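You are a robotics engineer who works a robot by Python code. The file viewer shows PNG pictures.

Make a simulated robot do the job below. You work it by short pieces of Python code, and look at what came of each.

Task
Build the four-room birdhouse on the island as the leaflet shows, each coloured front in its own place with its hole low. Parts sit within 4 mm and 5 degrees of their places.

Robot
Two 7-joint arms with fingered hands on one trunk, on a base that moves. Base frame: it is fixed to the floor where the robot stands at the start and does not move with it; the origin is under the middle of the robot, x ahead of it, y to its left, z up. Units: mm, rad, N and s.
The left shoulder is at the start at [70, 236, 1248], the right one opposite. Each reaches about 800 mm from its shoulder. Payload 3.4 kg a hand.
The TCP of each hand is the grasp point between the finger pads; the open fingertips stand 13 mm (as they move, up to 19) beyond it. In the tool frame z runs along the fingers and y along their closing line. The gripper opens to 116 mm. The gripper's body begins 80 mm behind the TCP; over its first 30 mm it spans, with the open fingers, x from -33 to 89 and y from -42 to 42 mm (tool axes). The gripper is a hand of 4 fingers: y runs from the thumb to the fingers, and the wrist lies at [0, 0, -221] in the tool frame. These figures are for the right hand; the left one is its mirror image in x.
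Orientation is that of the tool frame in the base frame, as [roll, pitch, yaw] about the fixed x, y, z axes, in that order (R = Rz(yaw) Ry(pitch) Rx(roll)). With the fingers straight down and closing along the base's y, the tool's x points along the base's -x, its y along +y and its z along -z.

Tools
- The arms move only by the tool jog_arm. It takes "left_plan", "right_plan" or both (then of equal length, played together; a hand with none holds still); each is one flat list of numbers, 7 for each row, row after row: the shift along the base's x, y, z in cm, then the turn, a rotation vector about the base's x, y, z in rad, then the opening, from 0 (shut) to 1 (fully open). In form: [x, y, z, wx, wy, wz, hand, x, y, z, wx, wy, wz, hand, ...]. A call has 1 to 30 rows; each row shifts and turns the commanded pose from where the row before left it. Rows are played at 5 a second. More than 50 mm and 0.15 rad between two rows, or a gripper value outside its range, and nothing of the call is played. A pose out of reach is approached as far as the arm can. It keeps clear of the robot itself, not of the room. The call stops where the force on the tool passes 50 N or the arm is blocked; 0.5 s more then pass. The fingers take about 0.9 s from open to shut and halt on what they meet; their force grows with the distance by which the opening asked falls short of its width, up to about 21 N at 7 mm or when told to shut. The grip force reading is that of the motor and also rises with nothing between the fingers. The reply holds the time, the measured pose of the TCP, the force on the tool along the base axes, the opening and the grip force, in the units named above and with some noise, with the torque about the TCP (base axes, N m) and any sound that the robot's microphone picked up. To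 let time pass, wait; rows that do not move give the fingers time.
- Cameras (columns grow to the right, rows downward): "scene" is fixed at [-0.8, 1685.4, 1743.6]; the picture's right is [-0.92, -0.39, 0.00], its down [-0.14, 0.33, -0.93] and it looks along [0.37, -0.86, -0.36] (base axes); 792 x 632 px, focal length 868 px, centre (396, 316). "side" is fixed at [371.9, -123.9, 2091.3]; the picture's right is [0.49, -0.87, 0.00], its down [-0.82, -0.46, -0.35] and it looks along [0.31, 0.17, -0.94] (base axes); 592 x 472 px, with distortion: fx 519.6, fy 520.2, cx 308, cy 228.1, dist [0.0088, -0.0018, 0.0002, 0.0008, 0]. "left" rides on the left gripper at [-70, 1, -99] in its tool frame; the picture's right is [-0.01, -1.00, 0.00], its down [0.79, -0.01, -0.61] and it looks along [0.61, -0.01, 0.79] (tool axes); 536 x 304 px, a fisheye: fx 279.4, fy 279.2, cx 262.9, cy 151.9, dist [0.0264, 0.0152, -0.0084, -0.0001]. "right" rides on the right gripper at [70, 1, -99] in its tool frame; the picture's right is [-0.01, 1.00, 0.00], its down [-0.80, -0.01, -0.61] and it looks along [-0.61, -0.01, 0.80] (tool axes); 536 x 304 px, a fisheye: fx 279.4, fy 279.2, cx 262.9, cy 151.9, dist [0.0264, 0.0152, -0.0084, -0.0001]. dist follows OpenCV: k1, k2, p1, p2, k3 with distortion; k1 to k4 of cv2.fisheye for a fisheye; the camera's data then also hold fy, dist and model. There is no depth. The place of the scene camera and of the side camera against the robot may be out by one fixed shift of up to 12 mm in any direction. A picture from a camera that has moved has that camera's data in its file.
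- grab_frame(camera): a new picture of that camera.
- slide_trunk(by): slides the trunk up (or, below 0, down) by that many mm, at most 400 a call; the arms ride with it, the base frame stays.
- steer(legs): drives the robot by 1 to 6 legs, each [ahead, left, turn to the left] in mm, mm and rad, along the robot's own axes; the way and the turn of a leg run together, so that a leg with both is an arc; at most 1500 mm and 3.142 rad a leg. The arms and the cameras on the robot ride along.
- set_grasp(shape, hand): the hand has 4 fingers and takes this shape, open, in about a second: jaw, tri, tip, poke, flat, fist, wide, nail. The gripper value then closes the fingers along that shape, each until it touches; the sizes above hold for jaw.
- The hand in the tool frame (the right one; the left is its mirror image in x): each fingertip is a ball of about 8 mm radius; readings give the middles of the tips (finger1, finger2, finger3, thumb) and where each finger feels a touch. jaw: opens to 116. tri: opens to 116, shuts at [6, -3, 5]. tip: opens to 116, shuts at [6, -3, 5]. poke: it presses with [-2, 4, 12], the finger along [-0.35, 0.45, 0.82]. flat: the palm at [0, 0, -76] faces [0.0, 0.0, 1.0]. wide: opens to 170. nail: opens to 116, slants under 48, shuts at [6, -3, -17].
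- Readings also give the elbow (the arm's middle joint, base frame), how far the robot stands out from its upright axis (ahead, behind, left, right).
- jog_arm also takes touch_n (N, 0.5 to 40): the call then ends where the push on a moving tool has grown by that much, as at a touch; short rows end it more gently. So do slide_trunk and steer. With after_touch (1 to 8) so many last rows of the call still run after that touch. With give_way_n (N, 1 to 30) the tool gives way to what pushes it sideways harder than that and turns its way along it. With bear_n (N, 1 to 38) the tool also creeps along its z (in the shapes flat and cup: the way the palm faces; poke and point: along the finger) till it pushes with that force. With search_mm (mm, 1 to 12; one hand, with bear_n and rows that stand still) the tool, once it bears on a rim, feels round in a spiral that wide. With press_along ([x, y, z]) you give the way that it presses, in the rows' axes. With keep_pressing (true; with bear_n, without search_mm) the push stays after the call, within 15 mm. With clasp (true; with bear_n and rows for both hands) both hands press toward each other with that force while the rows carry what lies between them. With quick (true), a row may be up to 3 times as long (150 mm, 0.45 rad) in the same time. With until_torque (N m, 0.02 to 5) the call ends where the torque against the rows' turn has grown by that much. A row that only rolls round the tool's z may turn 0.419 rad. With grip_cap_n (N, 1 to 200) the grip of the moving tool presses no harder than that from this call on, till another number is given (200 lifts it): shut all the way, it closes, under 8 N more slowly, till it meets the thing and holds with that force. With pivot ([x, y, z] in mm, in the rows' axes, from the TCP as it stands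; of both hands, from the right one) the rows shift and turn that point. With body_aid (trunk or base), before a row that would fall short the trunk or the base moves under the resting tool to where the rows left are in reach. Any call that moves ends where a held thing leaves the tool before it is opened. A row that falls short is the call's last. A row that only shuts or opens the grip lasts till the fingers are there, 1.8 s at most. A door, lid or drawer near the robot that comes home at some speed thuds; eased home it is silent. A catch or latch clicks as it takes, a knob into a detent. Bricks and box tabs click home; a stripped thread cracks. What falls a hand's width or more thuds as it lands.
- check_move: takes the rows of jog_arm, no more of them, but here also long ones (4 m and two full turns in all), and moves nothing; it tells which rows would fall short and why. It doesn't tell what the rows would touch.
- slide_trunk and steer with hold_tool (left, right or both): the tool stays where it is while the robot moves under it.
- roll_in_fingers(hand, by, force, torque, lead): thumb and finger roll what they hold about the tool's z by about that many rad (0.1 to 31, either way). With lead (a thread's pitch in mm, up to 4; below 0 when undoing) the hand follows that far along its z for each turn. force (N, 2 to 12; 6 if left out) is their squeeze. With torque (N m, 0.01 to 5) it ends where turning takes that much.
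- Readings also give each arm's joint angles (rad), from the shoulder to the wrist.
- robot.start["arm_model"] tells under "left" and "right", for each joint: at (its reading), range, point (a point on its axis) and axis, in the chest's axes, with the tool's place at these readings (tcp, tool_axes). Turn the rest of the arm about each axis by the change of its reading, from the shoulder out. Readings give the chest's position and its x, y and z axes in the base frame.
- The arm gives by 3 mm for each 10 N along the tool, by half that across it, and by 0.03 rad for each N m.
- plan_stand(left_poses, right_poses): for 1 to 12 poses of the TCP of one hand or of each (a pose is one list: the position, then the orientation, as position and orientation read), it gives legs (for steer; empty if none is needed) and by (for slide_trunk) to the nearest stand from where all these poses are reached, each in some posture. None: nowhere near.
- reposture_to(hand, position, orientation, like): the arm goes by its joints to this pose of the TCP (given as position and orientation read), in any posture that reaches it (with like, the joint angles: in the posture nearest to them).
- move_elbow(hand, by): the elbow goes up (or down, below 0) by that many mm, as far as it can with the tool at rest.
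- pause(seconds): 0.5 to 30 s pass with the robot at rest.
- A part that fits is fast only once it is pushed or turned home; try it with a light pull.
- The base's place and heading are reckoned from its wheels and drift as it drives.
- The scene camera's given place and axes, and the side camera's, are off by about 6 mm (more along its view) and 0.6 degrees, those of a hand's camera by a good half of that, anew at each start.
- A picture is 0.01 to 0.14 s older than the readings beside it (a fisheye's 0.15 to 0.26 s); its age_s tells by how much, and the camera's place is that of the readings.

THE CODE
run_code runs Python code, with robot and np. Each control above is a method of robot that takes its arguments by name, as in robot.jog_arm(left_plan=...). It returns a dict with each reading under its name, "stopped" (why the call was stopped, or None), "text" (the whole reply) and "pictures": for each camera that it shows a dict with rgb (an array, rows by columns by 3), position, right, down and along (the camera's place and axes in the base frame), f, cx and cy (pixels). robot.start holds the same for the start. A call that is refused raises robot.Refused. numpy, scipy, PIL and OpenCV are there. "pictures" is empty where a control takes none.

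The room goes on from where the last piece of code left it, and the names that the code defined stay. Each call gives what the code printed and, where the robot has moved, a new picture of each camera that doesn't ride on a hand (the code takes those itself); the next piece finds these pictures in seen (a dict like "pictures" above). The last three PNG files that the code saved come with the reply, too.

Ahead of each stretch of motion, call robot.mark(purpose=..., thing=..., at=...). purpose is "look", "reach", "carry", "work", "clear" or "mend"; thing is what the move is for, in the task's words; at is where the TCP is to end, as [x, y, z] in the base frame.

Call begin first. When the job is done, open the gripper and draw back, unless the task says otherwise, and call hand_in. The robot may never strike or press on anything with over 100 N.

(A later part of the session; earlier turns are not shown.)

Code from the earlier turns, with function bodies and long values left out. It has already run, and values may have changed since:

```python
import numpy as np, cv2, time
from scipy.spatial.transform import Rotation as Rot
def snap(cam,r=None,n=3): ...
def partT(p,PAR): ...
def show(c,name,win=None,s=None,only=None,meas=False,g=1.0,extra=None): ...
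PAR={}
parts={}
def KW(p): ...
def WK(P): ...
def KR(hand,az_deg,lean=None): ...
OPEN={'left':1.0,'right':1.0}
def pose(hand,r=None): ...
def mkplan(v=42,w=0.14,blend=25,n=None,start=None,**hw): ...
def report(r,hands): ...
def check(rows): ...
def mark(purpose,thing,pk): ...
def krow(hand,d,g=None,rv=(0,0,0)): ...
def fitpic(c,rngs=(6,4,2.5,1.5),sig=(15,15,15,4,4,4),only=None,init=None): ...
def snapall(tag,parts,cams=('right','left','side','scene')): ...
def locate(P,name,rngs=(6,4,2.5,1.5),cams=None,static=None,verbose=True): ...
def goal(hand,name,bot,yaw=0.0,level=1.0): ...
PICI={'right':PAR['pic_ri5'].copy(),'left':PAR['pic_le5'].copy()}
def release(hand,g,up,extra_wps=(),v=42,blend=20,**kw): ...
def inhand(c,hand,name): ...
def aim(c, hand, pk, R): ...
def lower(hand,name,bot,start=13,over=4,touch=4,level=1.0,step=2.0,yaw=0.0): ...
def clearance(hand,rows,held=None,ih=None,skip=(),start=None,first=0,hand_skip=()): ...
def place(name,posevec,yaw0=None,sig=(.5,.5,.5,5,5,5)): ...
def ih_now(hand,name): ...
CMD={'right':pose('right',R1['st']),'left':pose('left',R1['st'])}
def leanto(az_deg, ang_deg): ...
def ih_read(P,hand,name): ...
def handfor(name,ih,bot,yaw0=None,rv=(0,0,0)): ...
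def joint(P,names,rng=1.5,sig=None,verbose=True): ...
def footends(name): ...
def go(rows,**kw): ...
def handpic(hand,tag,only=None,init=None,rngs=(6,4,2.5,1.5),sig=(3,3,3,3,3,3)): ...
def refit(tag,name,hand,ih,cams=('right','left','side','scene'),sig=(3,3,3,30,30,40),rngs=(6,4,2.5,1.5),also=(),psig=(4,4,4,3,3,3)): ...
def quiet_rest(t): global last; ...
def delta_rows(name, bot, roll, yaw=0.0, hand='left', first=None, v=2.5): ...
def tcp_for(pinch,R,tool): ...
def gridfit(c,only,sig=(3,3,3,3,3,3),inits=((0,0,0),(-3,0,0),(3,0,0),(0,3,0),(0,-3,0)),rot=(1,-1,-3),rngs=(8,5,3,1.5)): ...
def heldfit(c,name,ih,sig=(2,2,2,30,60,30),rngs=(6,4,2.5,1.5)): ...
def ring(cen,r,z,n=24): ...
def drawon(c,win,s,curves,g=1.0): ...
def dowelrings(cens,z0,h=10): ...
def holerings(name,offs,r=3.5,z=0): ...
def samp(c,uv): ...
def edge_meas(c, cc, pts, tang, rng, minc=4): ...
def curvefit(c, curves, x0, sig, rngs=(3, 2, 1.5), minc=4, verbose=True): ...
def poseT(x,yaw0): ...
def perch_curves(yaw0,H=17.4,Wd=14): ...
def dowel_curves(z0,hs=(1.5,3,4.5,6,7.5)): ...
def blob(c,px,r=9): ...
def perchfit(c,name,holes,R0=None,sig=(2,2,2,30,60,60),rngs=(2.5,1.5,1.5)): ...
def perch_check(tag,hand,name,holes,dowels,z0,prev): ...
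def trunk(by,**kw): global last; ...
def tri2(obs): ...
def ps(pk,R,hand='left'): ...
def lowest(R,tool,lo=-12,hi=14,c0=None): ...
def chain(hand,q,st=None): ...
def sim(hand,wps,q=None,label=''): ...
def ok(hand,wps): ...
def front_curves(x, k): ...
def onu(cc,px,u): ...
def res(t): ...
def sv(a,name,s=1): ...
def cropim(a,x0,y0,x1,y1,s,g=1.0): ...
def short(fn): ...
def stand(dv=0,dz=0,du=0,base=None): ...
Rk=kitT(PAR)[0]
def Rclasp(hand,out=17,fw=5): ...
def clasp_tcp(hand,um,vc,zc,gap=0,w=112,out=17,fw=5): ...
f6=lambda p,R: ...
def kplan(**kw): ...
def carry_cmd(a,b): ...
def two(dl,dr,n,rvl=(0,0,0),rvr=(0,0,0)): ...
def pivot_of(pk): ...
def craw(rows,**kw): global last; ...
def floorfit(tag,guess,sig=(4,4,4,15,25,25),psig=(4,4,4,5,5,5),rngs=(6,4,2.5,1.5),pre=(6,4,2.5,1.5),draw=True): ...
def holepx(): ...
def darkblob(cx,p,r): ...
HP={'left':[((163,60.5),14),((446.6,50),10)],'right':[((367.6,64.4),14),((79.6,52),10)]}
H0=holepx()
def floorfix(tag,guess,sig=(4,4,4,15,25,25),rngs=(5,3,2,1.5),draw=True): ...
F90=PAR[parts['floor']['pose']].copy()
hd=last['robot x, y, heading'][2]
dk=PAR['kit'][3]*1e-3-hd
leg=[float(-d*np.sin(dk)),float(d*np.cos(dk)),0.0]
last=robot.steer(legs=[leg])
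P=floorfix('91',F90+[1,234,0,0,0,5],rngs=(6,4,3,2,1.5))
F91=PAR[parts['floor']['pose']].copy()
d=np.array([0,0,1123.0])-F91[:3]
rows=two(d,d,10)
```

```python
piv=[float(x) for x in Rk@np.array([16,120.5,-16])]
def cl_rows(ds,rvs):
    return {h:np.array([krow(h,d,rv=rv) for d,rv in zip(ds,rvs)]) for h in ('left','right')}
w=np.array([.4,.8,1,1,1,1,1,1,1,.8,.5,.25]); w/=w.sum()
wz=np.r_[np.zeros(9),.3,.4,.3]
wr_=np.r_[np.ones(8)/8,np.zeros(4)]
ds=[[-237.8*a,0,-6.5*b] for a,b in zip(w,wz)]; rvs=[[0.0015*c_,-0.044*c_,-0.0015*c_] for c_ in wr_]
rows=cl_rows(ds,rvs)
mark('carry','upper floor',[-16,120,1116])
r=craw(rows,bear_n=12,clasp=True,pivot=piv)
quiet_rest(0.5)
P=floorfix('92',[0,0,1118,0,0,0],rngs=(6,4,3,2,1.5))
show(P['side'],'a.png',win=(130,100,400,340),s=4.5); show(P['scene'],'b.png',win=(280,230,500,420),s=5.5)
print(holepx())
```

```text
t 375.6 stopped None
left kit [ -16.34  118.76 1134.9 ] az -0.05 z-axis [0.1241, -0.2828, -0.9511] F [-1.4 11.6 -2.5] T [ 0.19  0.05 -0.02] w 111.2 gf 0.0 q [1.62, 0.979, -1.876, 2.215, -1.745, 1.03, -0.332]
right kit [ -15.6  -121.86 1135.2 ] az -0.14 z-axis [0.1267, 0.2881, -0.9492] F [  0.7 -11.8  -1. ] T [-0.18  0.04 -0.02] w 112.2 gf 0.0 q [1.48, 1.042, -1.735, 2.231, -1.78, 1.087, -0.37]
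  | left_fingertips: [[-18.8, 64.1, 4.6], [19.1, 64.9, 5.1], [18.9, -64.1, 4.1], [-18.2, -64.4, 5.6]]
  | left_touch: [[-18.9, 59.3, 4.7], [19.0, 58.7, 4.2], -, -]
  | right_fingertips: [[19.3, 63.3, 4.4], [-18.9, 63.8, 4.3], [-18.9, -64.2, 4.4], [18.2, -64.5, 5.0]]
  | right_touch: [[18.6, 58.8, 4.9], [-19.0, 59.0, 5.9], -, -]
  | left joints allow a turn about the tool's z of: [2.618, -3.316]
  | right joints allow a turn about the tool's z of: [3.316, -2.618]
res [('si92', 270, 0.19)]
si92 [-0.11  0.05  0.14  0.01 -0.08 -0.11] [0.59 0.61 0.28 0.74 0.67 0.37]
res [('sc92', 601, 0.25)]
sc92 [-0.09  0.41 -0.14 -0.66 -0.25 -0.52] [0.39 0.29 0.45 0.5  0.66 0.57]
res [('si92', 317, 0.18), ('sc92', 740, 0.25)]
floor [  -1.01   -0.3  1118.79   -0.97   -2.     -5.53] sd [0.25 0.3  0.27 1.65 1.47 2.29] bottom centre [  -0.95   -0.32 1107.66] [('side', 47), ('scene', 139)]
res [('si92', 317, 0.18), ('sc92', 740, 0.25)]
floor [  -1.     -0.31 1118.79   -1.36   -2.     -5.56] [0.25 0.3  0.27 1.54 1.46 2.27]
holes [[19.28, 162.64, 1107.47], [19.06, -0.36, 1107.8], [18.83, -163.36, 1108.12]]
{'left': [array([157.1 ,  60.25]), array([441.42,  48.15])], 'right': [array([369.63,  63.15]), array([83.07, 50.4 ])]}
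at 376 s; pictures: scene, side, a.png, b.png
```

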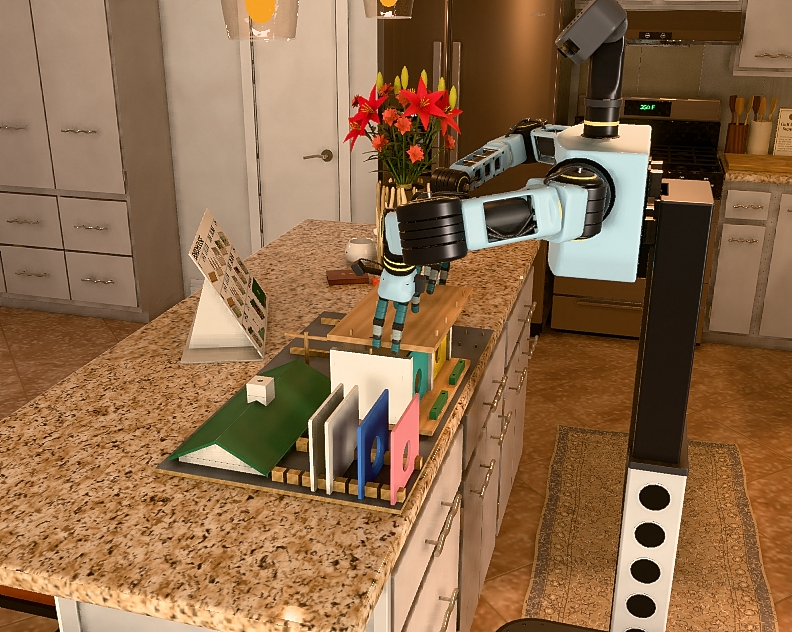

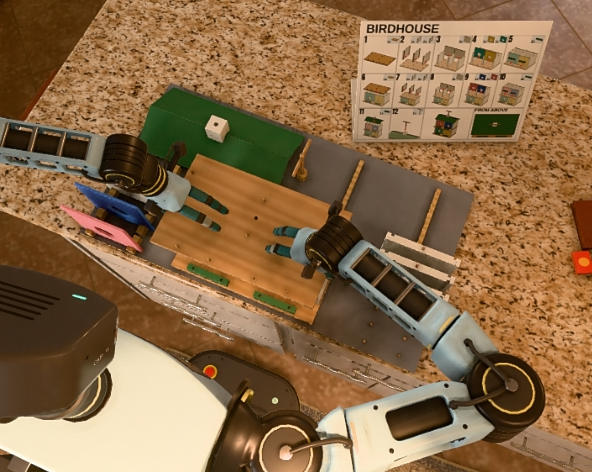

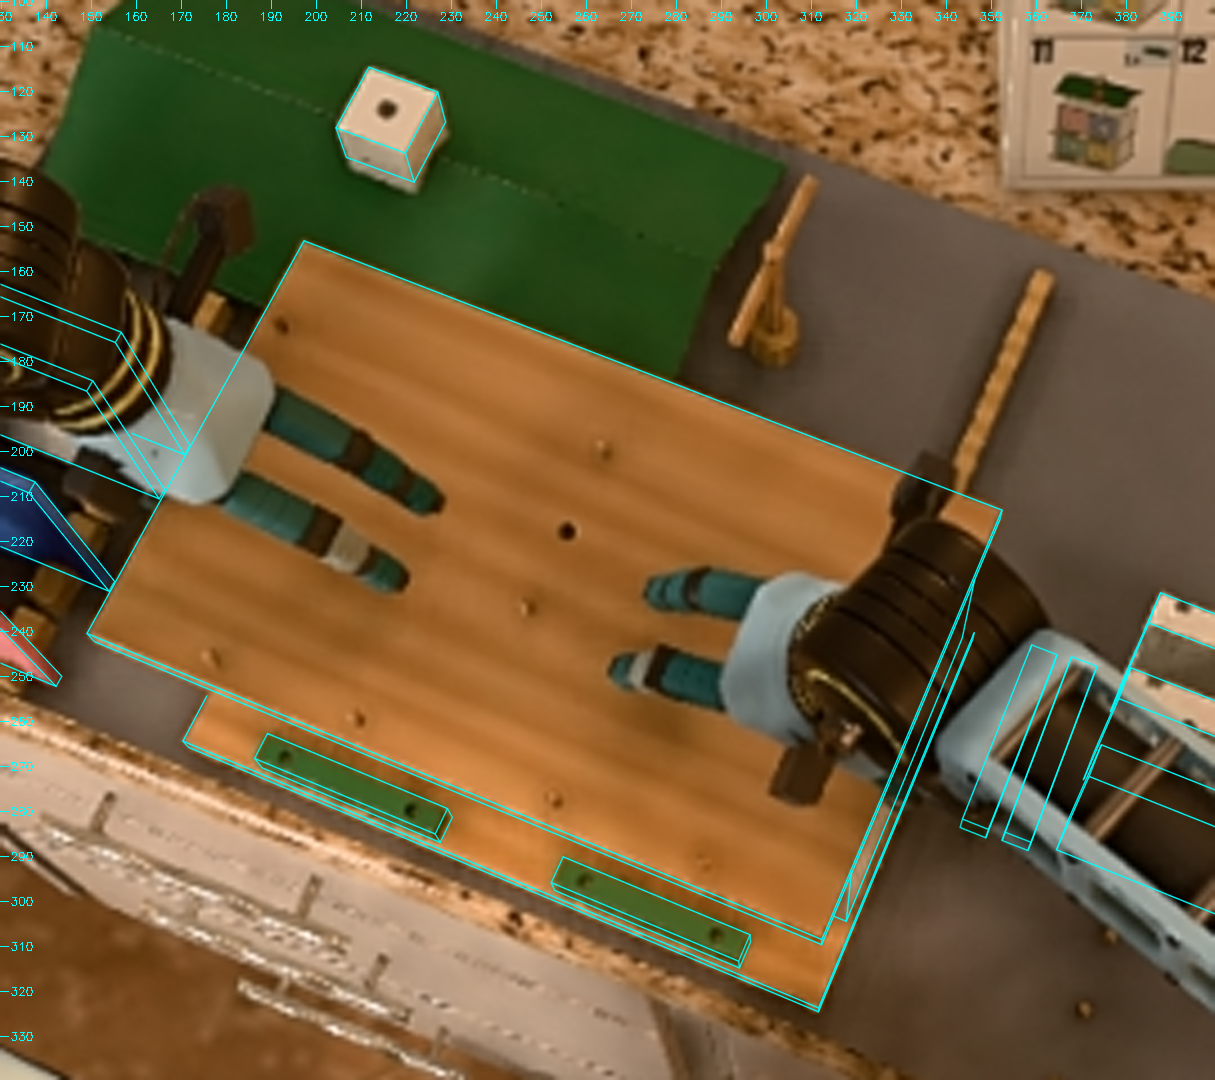

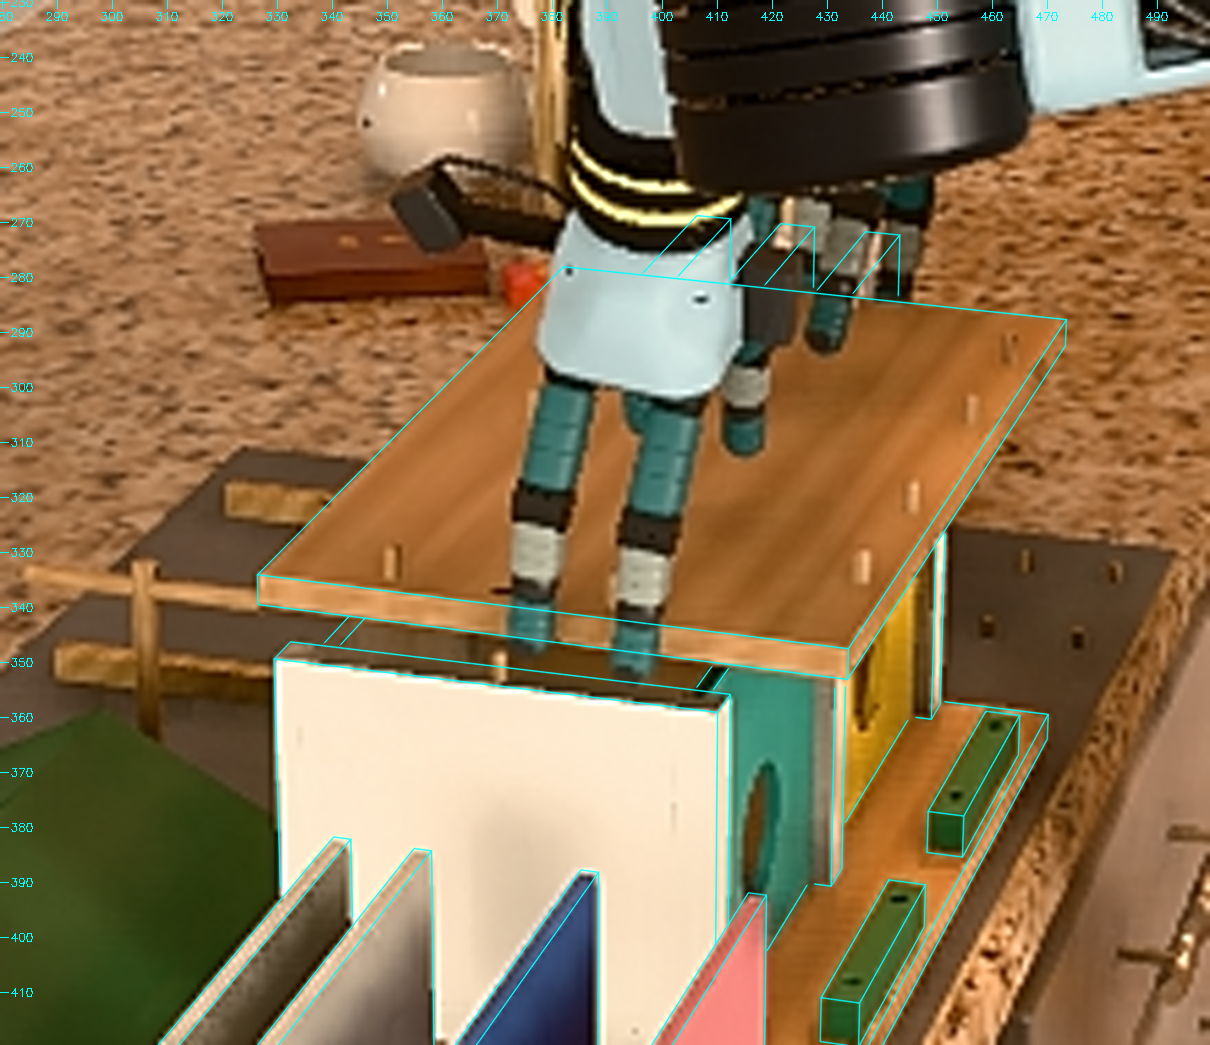

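```python
rows=cl_rows([[0.5,0.2,-3],[0.5,0.15,-3]],[[0.001,0,0.0005]]*2)
r=craw(rows,bear_n=12,clasp=True,pivot=piv)
quiet_rest(0.5)
P=floorfix('93',[0,0,1113,0,0,0],sig=(2,2,2,8,8,15),rngs=(3,2,1.5))
```

```text
t 377.1 stopped None
left kit [ -14.47  119.25 1129.5 ] az 0.12 z-axis [0.126, -0.2786, -0.9521] F [-1.3 12.  -1.2] T [0.2  0.04 0.01] w 111.1 gf 0.1 q [1.607, 0.974, -1.881, 2.208, -1.765, 1.023, -0.325]
right kit [ -14.57 -121.67 1127.5 ] az -0.14 z-axis [0.1249, 0.2862, -0.95] F [ -0.4 -13.   -1.8] T [-0.21  0.04 -0.02] w 112.2 gf 0.1 q [1.468, 1.037, -1.744, 2.222, -1.796, 1.079, -0.37]
  | left_fingertips: [[-19.2, 64.0, 4.9], [19.3, 63.8, 4.1], [18.9, -64.1, 4.1], [-18.2, -64.4, 5.6]]
  | left_touch: [[-18.9, 58.5, 5.3], [18.8, 58.2, 5.9], -, -]
  | right_fingertips: [[18.7, 64.4, 4.5], [-18.9, 64.2, 5.1], [-18.9, -64.2, 4.4], [18.2, -64.5, 5.0]]
  | right_touch: [[19.2, 59.1, 5.4], [-19.1, 59.1, 5.1], -, -]
  | left joints allow a turn about the tool's z of: [2.618, -3.316]
  | right joints allow a turn about the tool's z of: [3.316, -2.618]
res [('si93', 270, 0.18)]
si93 [-0.12  0.11  0.18 -0.09 -0.09 -0.09] [0.59 0.61 0.28 0.74 0.67 0.38]
res [('sc93', 595, 0.25)]
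sc93 [-0.08  0.37 -0.17 -0.6  -0.22 -0.47] [0.39 0.29 0.45 0.5  0.66 0.58]
res [('si93', 316, 0.16), ('sc93', 732, 0.25)]
floor [  -0.65    0.04 1113.08   -0.67    0.31   19.42] sd [0.24 0.3  0.27 1.5  1.43 2.2 ] bottom centre [  -0.87    0.04 1101.96] [('side', 46), ('scene', 137)]
res [('si93', 316, 0.16), ('sc93', 731, 0.24)]
floor [  -0.64    0.04 1113.07   -0.64    0.32   19.52] [0.24 0.3  0.27 1.5  1.43 2.2 ]
holes [[19.25, 163.03, 1101.64], [19.14, 0.03, 1101.59], [19.04, -162.97, 1101.54]]
at 378 s; pictures: scene, side
```

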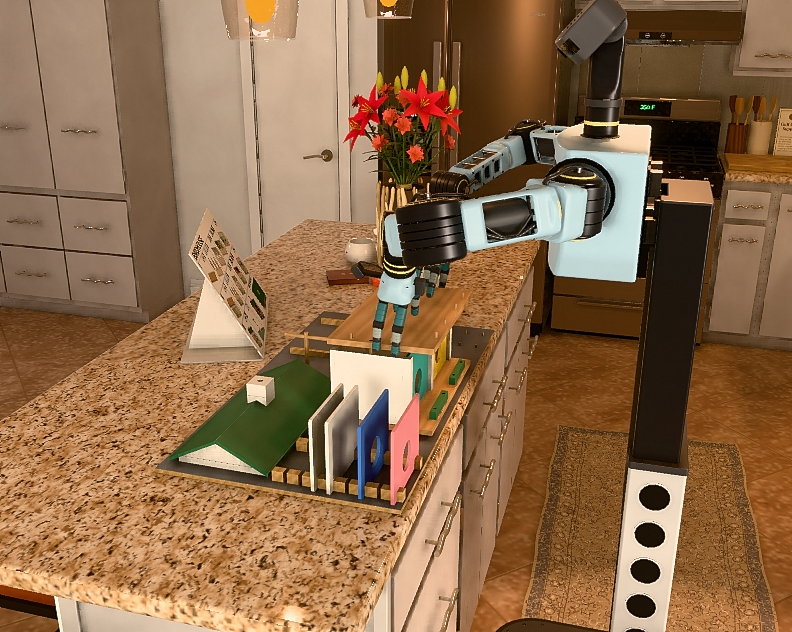

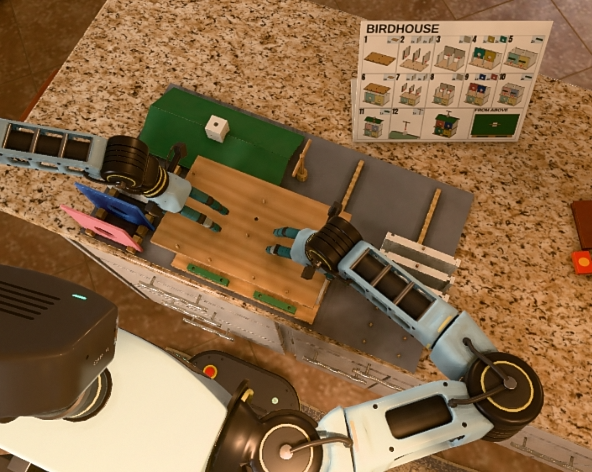

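```python
mark('carry','upper floor',[-15,120,1114])
trunk(-16,touch_n=4)
report(last,('left','right'))
quiet_rest(0.5); report(last,('left','right'))
P=floorfix('94',[0,0,1113-(1418.9-last['chest position'][2]),0,0,5],sig=(2,2,3,8,10,20),rngs=(4,3,2,1.5))
show(P['scene'],'b.png',win=(300,260,490,400),s=6.5)
```

```text
trunk the force on the tool changed by as much as was asked; the commanded pose is now the measured one [235.6, 92.9, 1405.0] 
t 379.8 stopped the force on the tool changed by as much as was asked; the commanded pose is now the measured one
left kit [ -16.55  122.11 1112.8 ] az 0.12 z-axis [0.1254, -0.2699, -0.9547] F [-0.3  9.7 -0.5] T [0.23 0.03 0.01] w 111.1 gf 0.0 q [1.604, 0.972, -1.881, 2.204, -1.766, 1.033, -0.326]
right kit [ -14.13 -123.13 1114.  ] az -0.14 z-axis [0.1264, 0.2708, -0.9543] F [-0.2 -8.6 -0.2] T [-0.19 -0.03  0.  ] w 111.4 gf 0.1 q [1.466, 1.035, -1.74, 2.218, -1.801, 1.093, -0.37]
  | left_fingertips: [[-18.5, 61.9, 5.5], [19.5, 62.4, 5.0], [18.9, -64.1, 4.1], [-18.2, -64.4, 5.6]]
  | left_touch: [[-19.7, 56.0, 7.1], [19.1, 55.7, 6.7], -, -]
  | right_fingertips: [[19.2, 61.4, 6.0], [-19.1, 61.0, 4.4], [-18.9, -64.2, 4.4], [18.2, -64.5, 5.0]]
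  | right_touch: [[19.3, 56.7, 6.5], [-18.8, 56.3, 6.3], -, -]
  | stopped: the force on the tool changed by as much as was asked; the commanded pose is now the measured one
t 380.3 stopped None
left kit [ -16.44  122.2  1113.1 ] az 0.12 z-axis [0.1254, -0.2699, -0.9547] F [-0.5 10.1 -0.6] T [0.17 0.   0.01] w 111.2 gf 0.1 q [1.604, 0.972, -1.88, 2.204, -1.766, 1.033, -0.326]
right kit [ -14.03 -123.15 1114.1 ] az -0.26 z-axis [0.1269, 0.2725, -0.9537] F [-0.  -9.3  0.2] T [-0.24  0.02 -0.04] w 112.1 gf 0.0 q [1.466, 1.035, -1.74, 2.217, -1.799, 1.093, -0.37]
  | left_fingertips: [[-19.4, 62.3, 5.7], [18.6, 62.0, 6.0], [18.9, -64.1, 4.1], [-18.2, -64.4, 5.6]]
  | left_touch: [[-18.7, 55.5, 6.7], [18.4, 55.8, 7.2], -, -]
  | right_fingertips: [[19.7, 62.4, 4.8], [-20.1, 61.9, 4.8], [-18.9, -64.2, 4.4], [18.2, -64.5, 5.0]]
  | right_touch: [[19.1, 55.9, 7.4], [-19.0, 55.7, 7.3], -, -]
res [('si94', 258, 0.17)]
si94 [-0.08  0.14  0.12 -0.1  -0.04  0.  ] [0.59 0.61 0.29 0.74 0.68 0.37]
res [('sc94', 567, 0.26)]
sc94 [-0.1   0.43 -0.11 -0.68 -0.26 -0.52] [0.39 0.3  0.45 0.51 0.67 0.58]
res [('si94', 305, 0.16), ('sc94', 699, 0.26)]
floor [  -0.51    0.01 1099.23    0.89   -3.76    0.98] sd [0.23 0.3  0.27 1.47 1.44 2.26] bottom centre [  -0.52   -0.03 1088.11] [('side', 47), ('scene', 132)]
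res [('si94', 305, 0.16), ('sc94', 697, 0.26)]
floor [  -0.53    0.01 1099.29    0.82   -4.11    0.95] [0.23 0.3  0.27 1.47 1.47 2.25]
holes [[19.33, 162.98, 1087.5], [19.46, -0.02, 1088.17], [19.6, -163.02, 1088.84]]
at 380 s; pictures: scene, side, b.png
```

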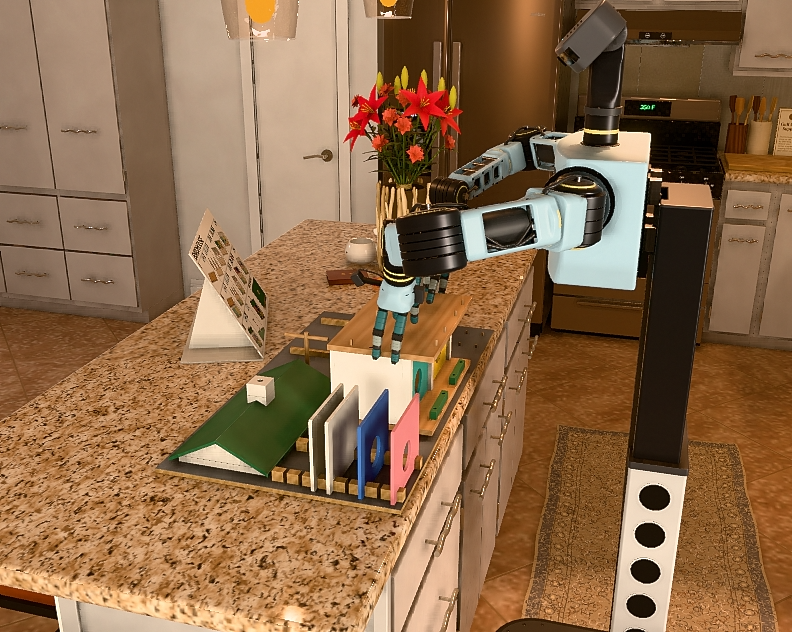

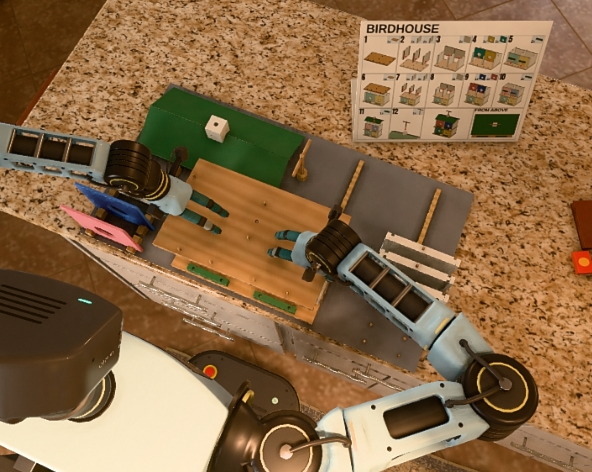

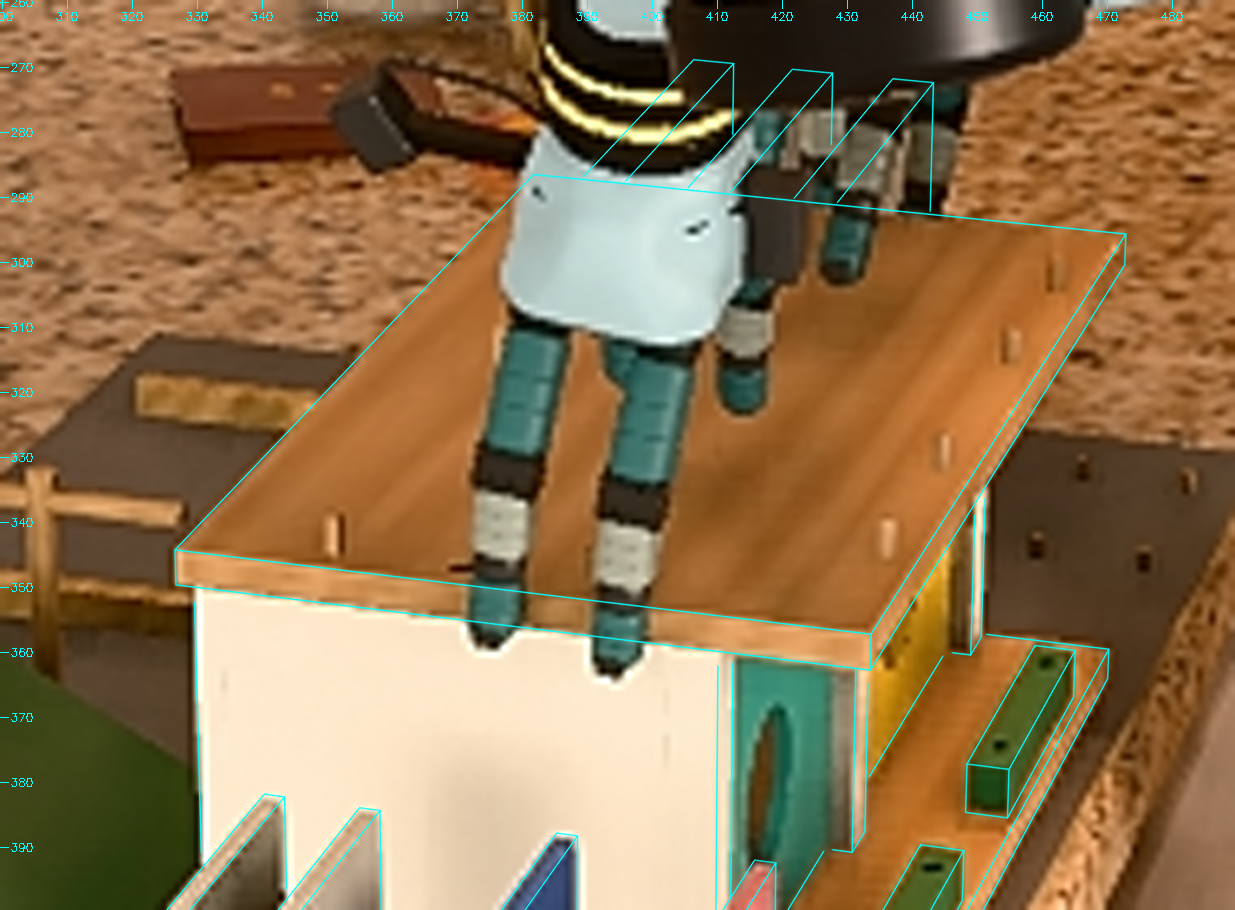

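```python
for fn in (lower,goal,aim,inhand,refit,ih_now,ih_read,handfor,release,footends,delta_rows): short(fn)
print({k:(v.get('yaw0'),v['dim']) for k,v in parts.items() if k[0]=='w'})
```

```text
lower (hand, name, bot, start=13, over=4, touch=4, level=1.0, step=2.0, yaw=0.0) parts name [] =>p partT + NULL p PAR () unpack_sequence: store_fast_store_fast:R, t WK + NULL R 0 0 PAR p 'dim' [] [] 2 [] unary_negative: build_list: @ t + () 2 [] =>zb0 WK + NULL pose + NULL hand () 0 [] () 2 [] =>z0 goal + NULL load_fast_load_fast:hand, name np .array + NULL|self bot () 0 0 start build_list: + load_fast_load_fast:level, yaw ('level', 'yaw') call_kw: unpack_sequence: store_fast_store_fast:pg, Rg mkplan + NULL () 'v' 2.5 build_map: load_fast_load_fast:hand, pg Rg build_tuple: build_list: build_map: dict_merge: call_function_ex: hand [] =>rows int + NULL np .ceil + NULL|self load_fast_load_fast:start, over + step / () () =>n np .vstack + NULL|self rows krow + NULL hand 0 0 load_fast_load_fast:start, over + unary_negative: n / build_list: () build_list: n * build_list: () =>rows jog + NULL hand rows build_map: touch ('touch_n',) call_kw: =>r zb0 WK + NULL pose + NULL hand () 0 [] () 2 [] + z0 - bot 2 [] - =>h print + NULL 'foot above seat' round + NULL h 2 () 'hand vs aim' WK + NULL pose + NULL hand () 0 [] () WK + NULL pg () - None 2 binary_slice: .round + NULL|self 2 () () ; h ret

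goal (hand, name, bot, yaw=0.0, level=1.0) parts name [] =>p partT + NULL p PAR () unpack_sequence: store_fast_store_fast:R, t PAR p 'dim' [] [] store_fast_load_fast:d, R 0 0 d 2 [] unary_negative: build_list: @ t + =>b kitT + NULL PAR () 0 [] Rot .from_euler + NULL|self 'z' p .get + NULL|self 'yaw0' 0 () yaw + () .as_matrix + NULL|self () @ =>Rt Rot .from_matrix + NULL|self load_fast_load_fast:Rt, R .T @ () .as_rotvec + NULL|self () store_fast_load_fast:rv, rv None 2 copy: copy: copy: binary_slice: level *= swap: swap: swap: store_slice: Rot .from_rotvec + NULL|self rv () .as_matrix + NULL|self () =>dR pose + NULL hand () unpack_sequence: store_fast_store_fast:ph, Rh KW + NULL bot () load_fast_load_fast:dR, ph b - @ + load_fast_load_fast:dR, Rh @ build_tuple: ret

aim (c, hand, pk, R) truepose + NULL load_fast_load_fast:c, hand () unpack_sequence: store_fast_store_fast:pt, Rt pose + NULL load_fast_load_fast:hand, c 'st' [] () unpack_sequence: store_fast_store_fast:pm, Rm KW + NULL pk () load_fast_load_fast:pm, pt - + load_fast_load_fast:R, Rt .T @ Rm @ build_tuple: ret

inhand (c, hand, name) truepose + NULL load_fast_load_fast:c, hand () unpack_sequence: store_fast_store_fast:p, R partT + NULL c 'parts' [] name [] PAR () unpack_sequence: store_fast_store_fast:Rw, tw R .T Rw @ R .T load_fast_load_fast:tw, p - @ build_tuple: ret

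refit (tag, name, hand, ih, cams=('right', 'left', 'side', 'scene'), sig=(3, 3, 3, 30, 30, 40), rngs=(6, 4, 2.5, 1.5), also=(), psig=(4, 4, 4, 3, 3, 3)) name '_' + tag + =>key setp + NULL key build_list: (0, 0, 2000, 0, 0, 0) list_extend: sig () ; dict + NULL parts name [] key ('pose',) call_kw: parts name []= ih key name sig build_tuple: <code> make_function: set_function_attribute:closure =>guess guess pose + NULL hand () call_function_ex: ; snapall + NULL tag parts cams () =>P cams get_iter: for_iter:to L6 =>cam cam ('left', 'right') contains_op: pop_jump_if_true:to L2 jump_backward:to L1 fitpic + NULL load_fast_load_fast:P, cam [] (6, 4, 2.5, 1.5) psig parts get_iter: load_fast_and_clear:n swap: build_list: swap: get_iter: for_iter:to L5 store_fast_load_fast:n, n name compare_op:bool(!=) pop_jump_if_true:to L4 jump_backward:to L3 n list_append: jump_backward:to L3 end_for: ; swap: =>n PICI .get + NULL|self cam () ('rngs', 'sig', 'only', 'init') call_kw: ; PAR 'pic_' load_fast_load_fast:P, cam [] 'id' [] + [] .copy + NULL|self () PICI cam []= jump_backward:to L1 end_for: ; load_fast_load_fast:hand, P contains_op: pop_jump_if_false:to L7 guess truepose + NULL load_fast_load_fast:P, hand [] hand () call_function_ex: ; print + NULL 'guess' PAR key [] .round + NULL|self 2 () () ; locate + NULL P name rngs ('rngs',) call_kw: ; also to_bool: pop_jump_if_false:to L8 joint + NULL P list + NULL also () name build_list: + () ; print + NULL 'foot' footends + NULL name () .round + NULL|self 2 () .tolist + NULL|self () () ; P ret swap: ; swap: =>n reraise:

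ih_now (hand, name) pose + NULL hand () unpack_sequence: store_fast_store_fast:p, R partT + NULL parts name [] PAR () unpack_sequence: store_fast_store_fast:Rw, tw R .T Rw @ R .T load_fast_load_fast:tw, p - @ build_tuple: ret

ih_read (P, hand, name) load_fast_load_fast:hand, P contains_op: pop_jump_if_false:to L1 load_fast_load_fast:P, hand [] jump_forward:to L2 list + NULL P .values + NULL|self () () 0 [] =>c pose + NULL load_fast_load_fast:hand, c 'st' [] () unpack_sequence: store_fast_store_fast:p, R partT + NULL c 'parts' [] name [] PAR () unpack_sequence: store_fast_store_fast:Rw, tw R .T Rw @ R .T load_fast_load_fast:tw, p - @ build_tuple: ret

handfor (name, ih, bot, yaw0=None, rv=(0, 0, 0)) kitT + NULL PAR () 0 [] Rot .from_rotvec + NULL|self rv () .as_matrix + NULL|self () @ Rot .from_euler + NULL|self 'z' yaw0 pop_jump_if_not_none:to L1 parts name [] .get + NULL|self 'yaw0' 0 () jump_forward:to L2 yaw0 () .as_matrix + NULL|self () @ =>Rw KW + NULL bot () Rw None None build_slice: 2 build_tuple: [] PAR parts name [] 'dim' [] [] 2 [] * + =>tw load_fast_load_fast:Rw, ih 0 [] .T @ store_fast_load_fast:R, tw load_fast_load_fast:R, ih 1 [] @ - R build_tuple: ret

release (hand, g, up, extra_wps=(), v=42, blend=20, **kw) pose + NULL hand () unpack_sequence: store_fast_store_fast:p, R np .array + NULL|self krow + NULL hand build_list: (0, 0, 0) list_extend: g () build_list: () store_fast_load_fast:r0, g OPEN hand []= mkplan + NULL () load_fast_load_fast:v, blend ('v', 'blend') build_const_key_map: load_fast_load_fast:hand, p np .array + NULL|self 0 0 up build_list: () + R build_tuple: build_list: list + NULL extra_wps () + build_map: dict_merge: call_function_ex: hand [] =>rows np .vstack + NULL|self load_fast_load_fast:r0, rows build_list: () ret

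footends (name) np .array + NULL|self (1, -1) get_iter: load_fast_and_clear:s swap: build_list: swap: get_iter: for_iter:to L2 =>s WK + NULL partP + NULL parts name [] PAR s 0 -1 build_list: () 0 [] () list_append: jump_backward:to L1 end_for: ; swap: =>s () store_fast_load_fast:e, e np .argsort + NULL|self e None None build_slice: 1 build_tuple: [] unary_negative: () [] ret swap: ; swap: =>s reraise:

delta_rows (name, bot, roll, yaw=0.0, hand='left', first=None, v=2.5) goal2 + NULL load_fast_load_fast:name, bot load_fast_load_fast:roll, yaw hand () unpack_sequence: store_fast_store_fast:pg, Rg pose + NULL hand () unpack_sequence: store_fast_store_fast:p, R load_fast_load_fast:pg, p - =>d Rot .from_matrix + NULL|self load_fast_load_fast:Rg, R .T @ () .as_rotvec + NULL|self () =>rv d 2 [] store_fast_load_fast:dz, first pop_jump_if_not_none:to L1 dz jump_forward:to L2 first unary_negative: =>z1 max + NULL 2 int + NULL np .ceil + NULL|self np .linalg .norm + NULL|self d 0 [] d 1 [] z1 build_list: () v / () () () =>n1 np .r_ np .array + NULL|self d 0 [] d 1 [] z1 build_list: () n1 / 10 / load_fast_load_fast:rv, n1 / OPEN hand [] build_tuple: [] build_list: n1 * =>rows first pop_jump_if_none:to L3 max + NULL 1 int + NULL np .ceil + NULL|self abs + NULL load_fast_load_fast:dz, z1 - () 2.0 / () () () =>n2 rows krow + NULL hand 0 0 load_fast_load_fast:dz, z1 - n2 / build_list: () build_list: n2 * += =>rows np .array + NULL|self rows () ret

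{'w0': (1.5707963267948966, 'd_wall'), 'w1': (1.5707963267948966, 'd_wall'), 'w2': (1.5707963267948966, 'd_wall'), 'w3': (3.141592653589793, 'd_wall'), 'w4': (0, 'd_wall'), 'w5': (0, 'd_wall')}
at 380 s; pictures: none, as the robot has not moved
```

```python
place('floor',[-0.3,0,1098.6,0,0,0])
pL=WK(CMD['left'][0]); pR=WK(CMD['right'][0]); RL0=CMD['left'][1]; RR0=CMD['right'][1]
W2=PAR['w2']
wl=[(pL+[0,15,2],RL0),(pL+[0,25,50],RL0),([30,280,1215],KR('left',55,leanto(-90,6)),40/116),([44,338,1225],KR('left',90),8.5/116)]
wr=[(pR+[0,-15,2],RR0),(pR+[0,-25,48],RR0),([15,-280,1150],KR('right',-60,leanto(90,5)),40/116),([W2[0],W2[1],1120],KR('right',-90),20.5/116),([W2[0],W2[1],1090],KR('right',-90),20.5/116)]
print(ok('left',[w[:2] for w in wl])); print(ok('right',[w[:2] for w in wr]))
sim('left',[w[:2] for w in wl]); sim('right',[w[:2] for w in wr])
rows=kplan(left=wl,right=wr,blend=18,v=36)
print(len(rows['left']),check(rows)[:100])
print(clearance('left',rows['left'],first=1)); print(clearance('right',rows['right'],first=1))
print((rows['left'][:,:3]@Rk).round(2)[:5]); print((rows['right'][:,:3]@Rk).round(2)[:5])
```

```text
every row is in reach
every row is in reach
 [-17.0, 137.0, 1115.0] q [1.61, 1.03, -1.89, 2.22, -1.75, 1.03, -0.38] err 0.0 elbow [-177.0, 461.0, 1402.0] wrist [-44.0, 197.0, 1326.0]
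 [-17.0, 147.0, 1163.0] q [1.7, 1.1, -1.82, 2.26, -1.61, 1.13, -0.43] err 0.0 elbow [-191.0, 470.0, 1418.0] wrist [-44.0, 207.0, 1374.0]
 [30, 280, 1215] q [1.84, 1.19, -1.79, 1.93, -1.39, 1.5, 0.11] err 0.0 elbow [-216.0, 483.0, 1433.0] wrist [30.0, 303.0, 1435.0]
 [44, 338, 1225] q [1.89, 1.21, -1.82, 1.83, -1.45, 1.59, 0.6] err 0.0 elbow [-222.0, 486.0, 1436.0] wrist [44.0, 338.0, 1446.0]
 [-14.0, -138.0, 1116.0] q [1.47, 1.08, -1.74, 2.22, -1.77, 1.09, -0.42] err 0.0 elbow [-186.0, -460.0, 1385.0] wrist [-42.0, -198.0, 1327.0]
 [-14.0, -148.0, 1162.0] q [1.56, 1.14, -1.67, 2.26, -1.64, 1.18, -0.46] err 0.0 elbow [-198.0, -469.0, 1400.0] wrist [-42.0, -208.0, 1373.0]
 [15, -280, 1150] q [1.58, 1.25, -1.69, 1.99, -1.55, 1.41, 0.21] err 0.0 elbow [-226.0, -483.0, 1403.0] wrist [15.0, -299.0, 1371.0]
 [27.0, -335.0, 1120.0] q [1.55, 1.27, -1.74, 1.89, -1.64, 1.39, 0.62] err 0.0 elbow [-232.0, -486.0, 1398.0] wrist [27.0, -335.0, 1341.0]
 [27.0, -335.0, 1090.0] q [1.49, 1.25, -1.77, 1.86, -1.67, 1.32, 0.63] err 0.0 elbow [-227.0, -483.0, 1391.0] wrist [27.0, -335.0, 1311.0]
16 every row is in reach
left fingertips at the last pose, as now bent (base frame): [[585.0, 487.0, 12
[('hand-floor', 17.5, 1)]
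[('hand-w2', 12.3, 15), ('hand-w1', 14.3, 15), ('hand-floor', 19.9, 1)]
[[-0.    1.42  0.64]
 [ 0.02  0.87  3.16]
 [ 0.4   1.38  1.63]
 [ 0.58  1.67  0.69]
 [ 0.59  1.7   0.67]]
[[-0.   -1.46  0.71]
 [ 0.04 -1.05  3.28]
 [ 0.27 -1.41  0.66]
 [ 0.36 -1.62 -0.13]
 [ 0.36 -1.63 -0.15]]
at 380 s; pictures: scene, side
```

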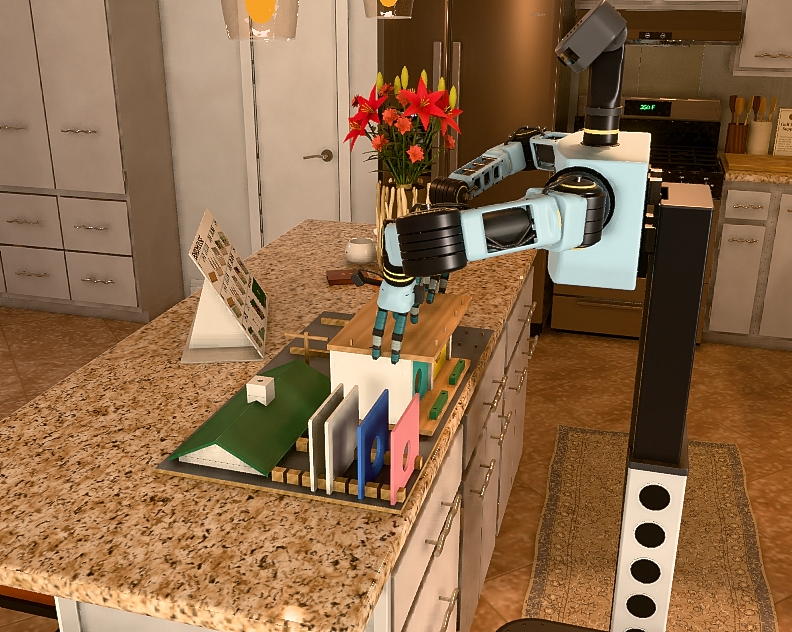

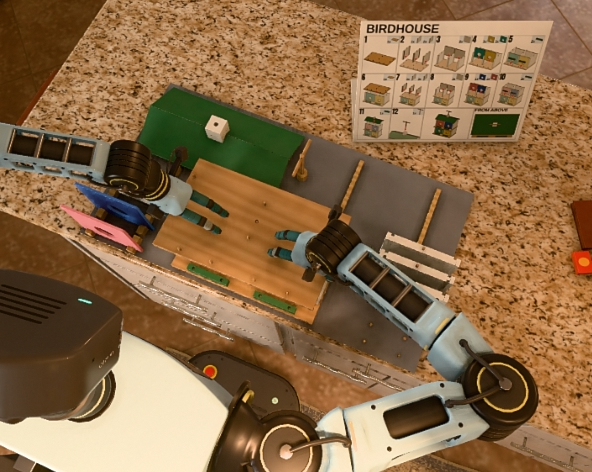

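```python
def after(start,rows):
    p,R=start
    for r in rows: p=p+r[:3]*10; R=Rot.from_rotvec(r[3:6]).as_matrix()@R
    return p,R
def kplan2(pre,**kw):
    st={h:(after(CMD[h],pre[h]) if h in pre else CMD[h]) for h in CMD}
    kw=dict(kw)
    for h in ('left','right'):
        if h in kw: kw[h]=[(KW(w[0]),)+tuple(w[1:]) for w in kw[h]]
    rows=mkplan(start=st,**kw)
    return {h:np.vstack([pre[h],rows[h]]) for h in rows}
pre=two([0,19,0],[0,-19,0],3)
wl[0]=(pL+[0,24,8],RL0); wl[1]=(pL+[0,32,50],RL0); wr[0]=(pR+[0,-24,8],RR0); wr[1]=(pR+[0,-32,48],RR0)
wr[-1]=([W2[0],W2[1],1086],KR('right',-90),20.5/116)
rows=kplan2(pre,left=wl,right=wr,blend=18,v=36)
print(len(rows['left']),clearance('left',rows['left'],first=2),clearance('right',rows['right'],first=2))
mark('clear','upper floor',pR+[0,-19,0])
r=go({h:rows[h][:3] for h in rows},quiet=True); print(last.get('left_touch'),last.get('right_touch'))
assert last.get('left_touch') is None and last.get('right_touch') is None
mark('reach','upper left wall',[W2[0],W2[1],1063])
r=go({h:rows[h][3:] for h in rows}); OPEN['left']=8.5/116; OPEN['right']=20.5/116
quiet_rest(0.5)
P=floorfix('95',[-0.3,0,1098.6,0,0,0],sig=(2,2,2,5,5,5),rngs=(3,2,1.5))
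cR=handpic('right','95',init=PICI['right']*0.5,rngs=(8,5,3,1.5),sig=(5,5,5,6,6,6)); cL=handpic('left','95',init=PICI['left']*0.5,rngs=(8,5,3,1.5),sig=(5,5,5,6,6,6))
show(cL,'a.png',s=2.5); show(cR,'b.png',s=2.5)
```

```text
19 [('hand-floor', 14.2, 2), ('hand-w5', 18.1, 2)] [('hand-w2', 9.0, 18), ('hand-w1', 11.2, 18), ('hand-floor', 15.1, 2), ('hand-w3', 19.0, 2)]
None None
t 385.7 stopped None
left kit [  46.42  334.23 1225.1 ] az 89.79 z-axis [0.0096, 0.002, -1.0] F [-0.5  0.5 -0.7] T [0.01 0.02 0.02] w 7.9 gf 0.1 q [1.906, 1.204, -1.827, 1.834, -1.45, 1.587, 0.609]
right kit [  26.04 -333.93 1084.5 ] az -89.81 z-axis [0.0076, -0.006, -1.0] F [ 0.1 -0.3  0.1] T [ 0.02 -0.02  0.  ] w 21.5 gf 0.1 q [1.473, 1.257, -1.759, 1.874, -1.698, 1.307, 0.639]
  | left_fingertips: [[-19.7, 10.2, 4.4], [19.0, 10.7, 3.7], [19.1, -10.5, 3.9], [-18.6, -11.9, 4.4]]
  | right_fingertips: [[19.7, 17.6, 4.5], [-19.0, 17.8, 3.9], [-19.6, -18.0, 4.8], [17.8, -18.1, 5.2]]
  | left joints allow a turn about the tool's z of: [3.491, -2.269]
  | right joints allow a turn about the tool's z of: [2.269, -3.491]
res [('si95', 417, 0.17)]
si95 [-0.13  0.02  0.28 -0.18 -0.11  0.38] [0.58 0.61 0.26 0.73 0.66 0.52]
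res [('sc95', 607, 0.26)]
sc95 [ 0.06  0.3  -0.21 -0.52 -0.   -0.63] [0.33 0.26 0.43 0.47 0.59 0.55]
res [('si95', 491, 0.14), ('sc95', 781, 0.25)]
floor [  -0.71   -0.07 1099.49    0.5    -4.55    0.2 ] sd [0.22 0.3  0.25 1.57 1.3  2.13] bottom centre [  -0.71   -0.12 1088.37] [('side', 74), ('scene', 174)]
res [('si95', 491, 0.15), ('sc95', 783, 0.26)]
floor [  -0.63   -0.08 1099.45    0.58   -4.25    0.51] [0.22 0.3  0.25 1.58 1.29 2.12]
holes [[19.27, 162.88, 1087.64], [19.36, -0.12, 1088.34], [19.46, -163.11, 1089.03]]
res [('ri95', 110, 0.21)]
ri95 [-0.06  2.78 -0.22  0.07  2.03  0.7 ] [2.33 2.53 2.32 0.36 0.76 0.63]
true [  25.51 -331.36 1084.96] az -89.70 [ 0.005 -0.006 -1.   ] offset [-0.39  2.05  0.66]
res [('le95', 268, 0.17)]
le95 [-3.19 -2.75 -5.56 -2.74 -2.78  0.88] [1.46 1.11 1.09 0.4  0.56 0.3 ]
true [  43.25  335.79 1222.5 ] az 89.89 [ 0.004 -0.001 -1.   ] offset [-3.09  1.35 -2.2 ]
at 386 s; pictures: scene, side, a.png, b.png
```

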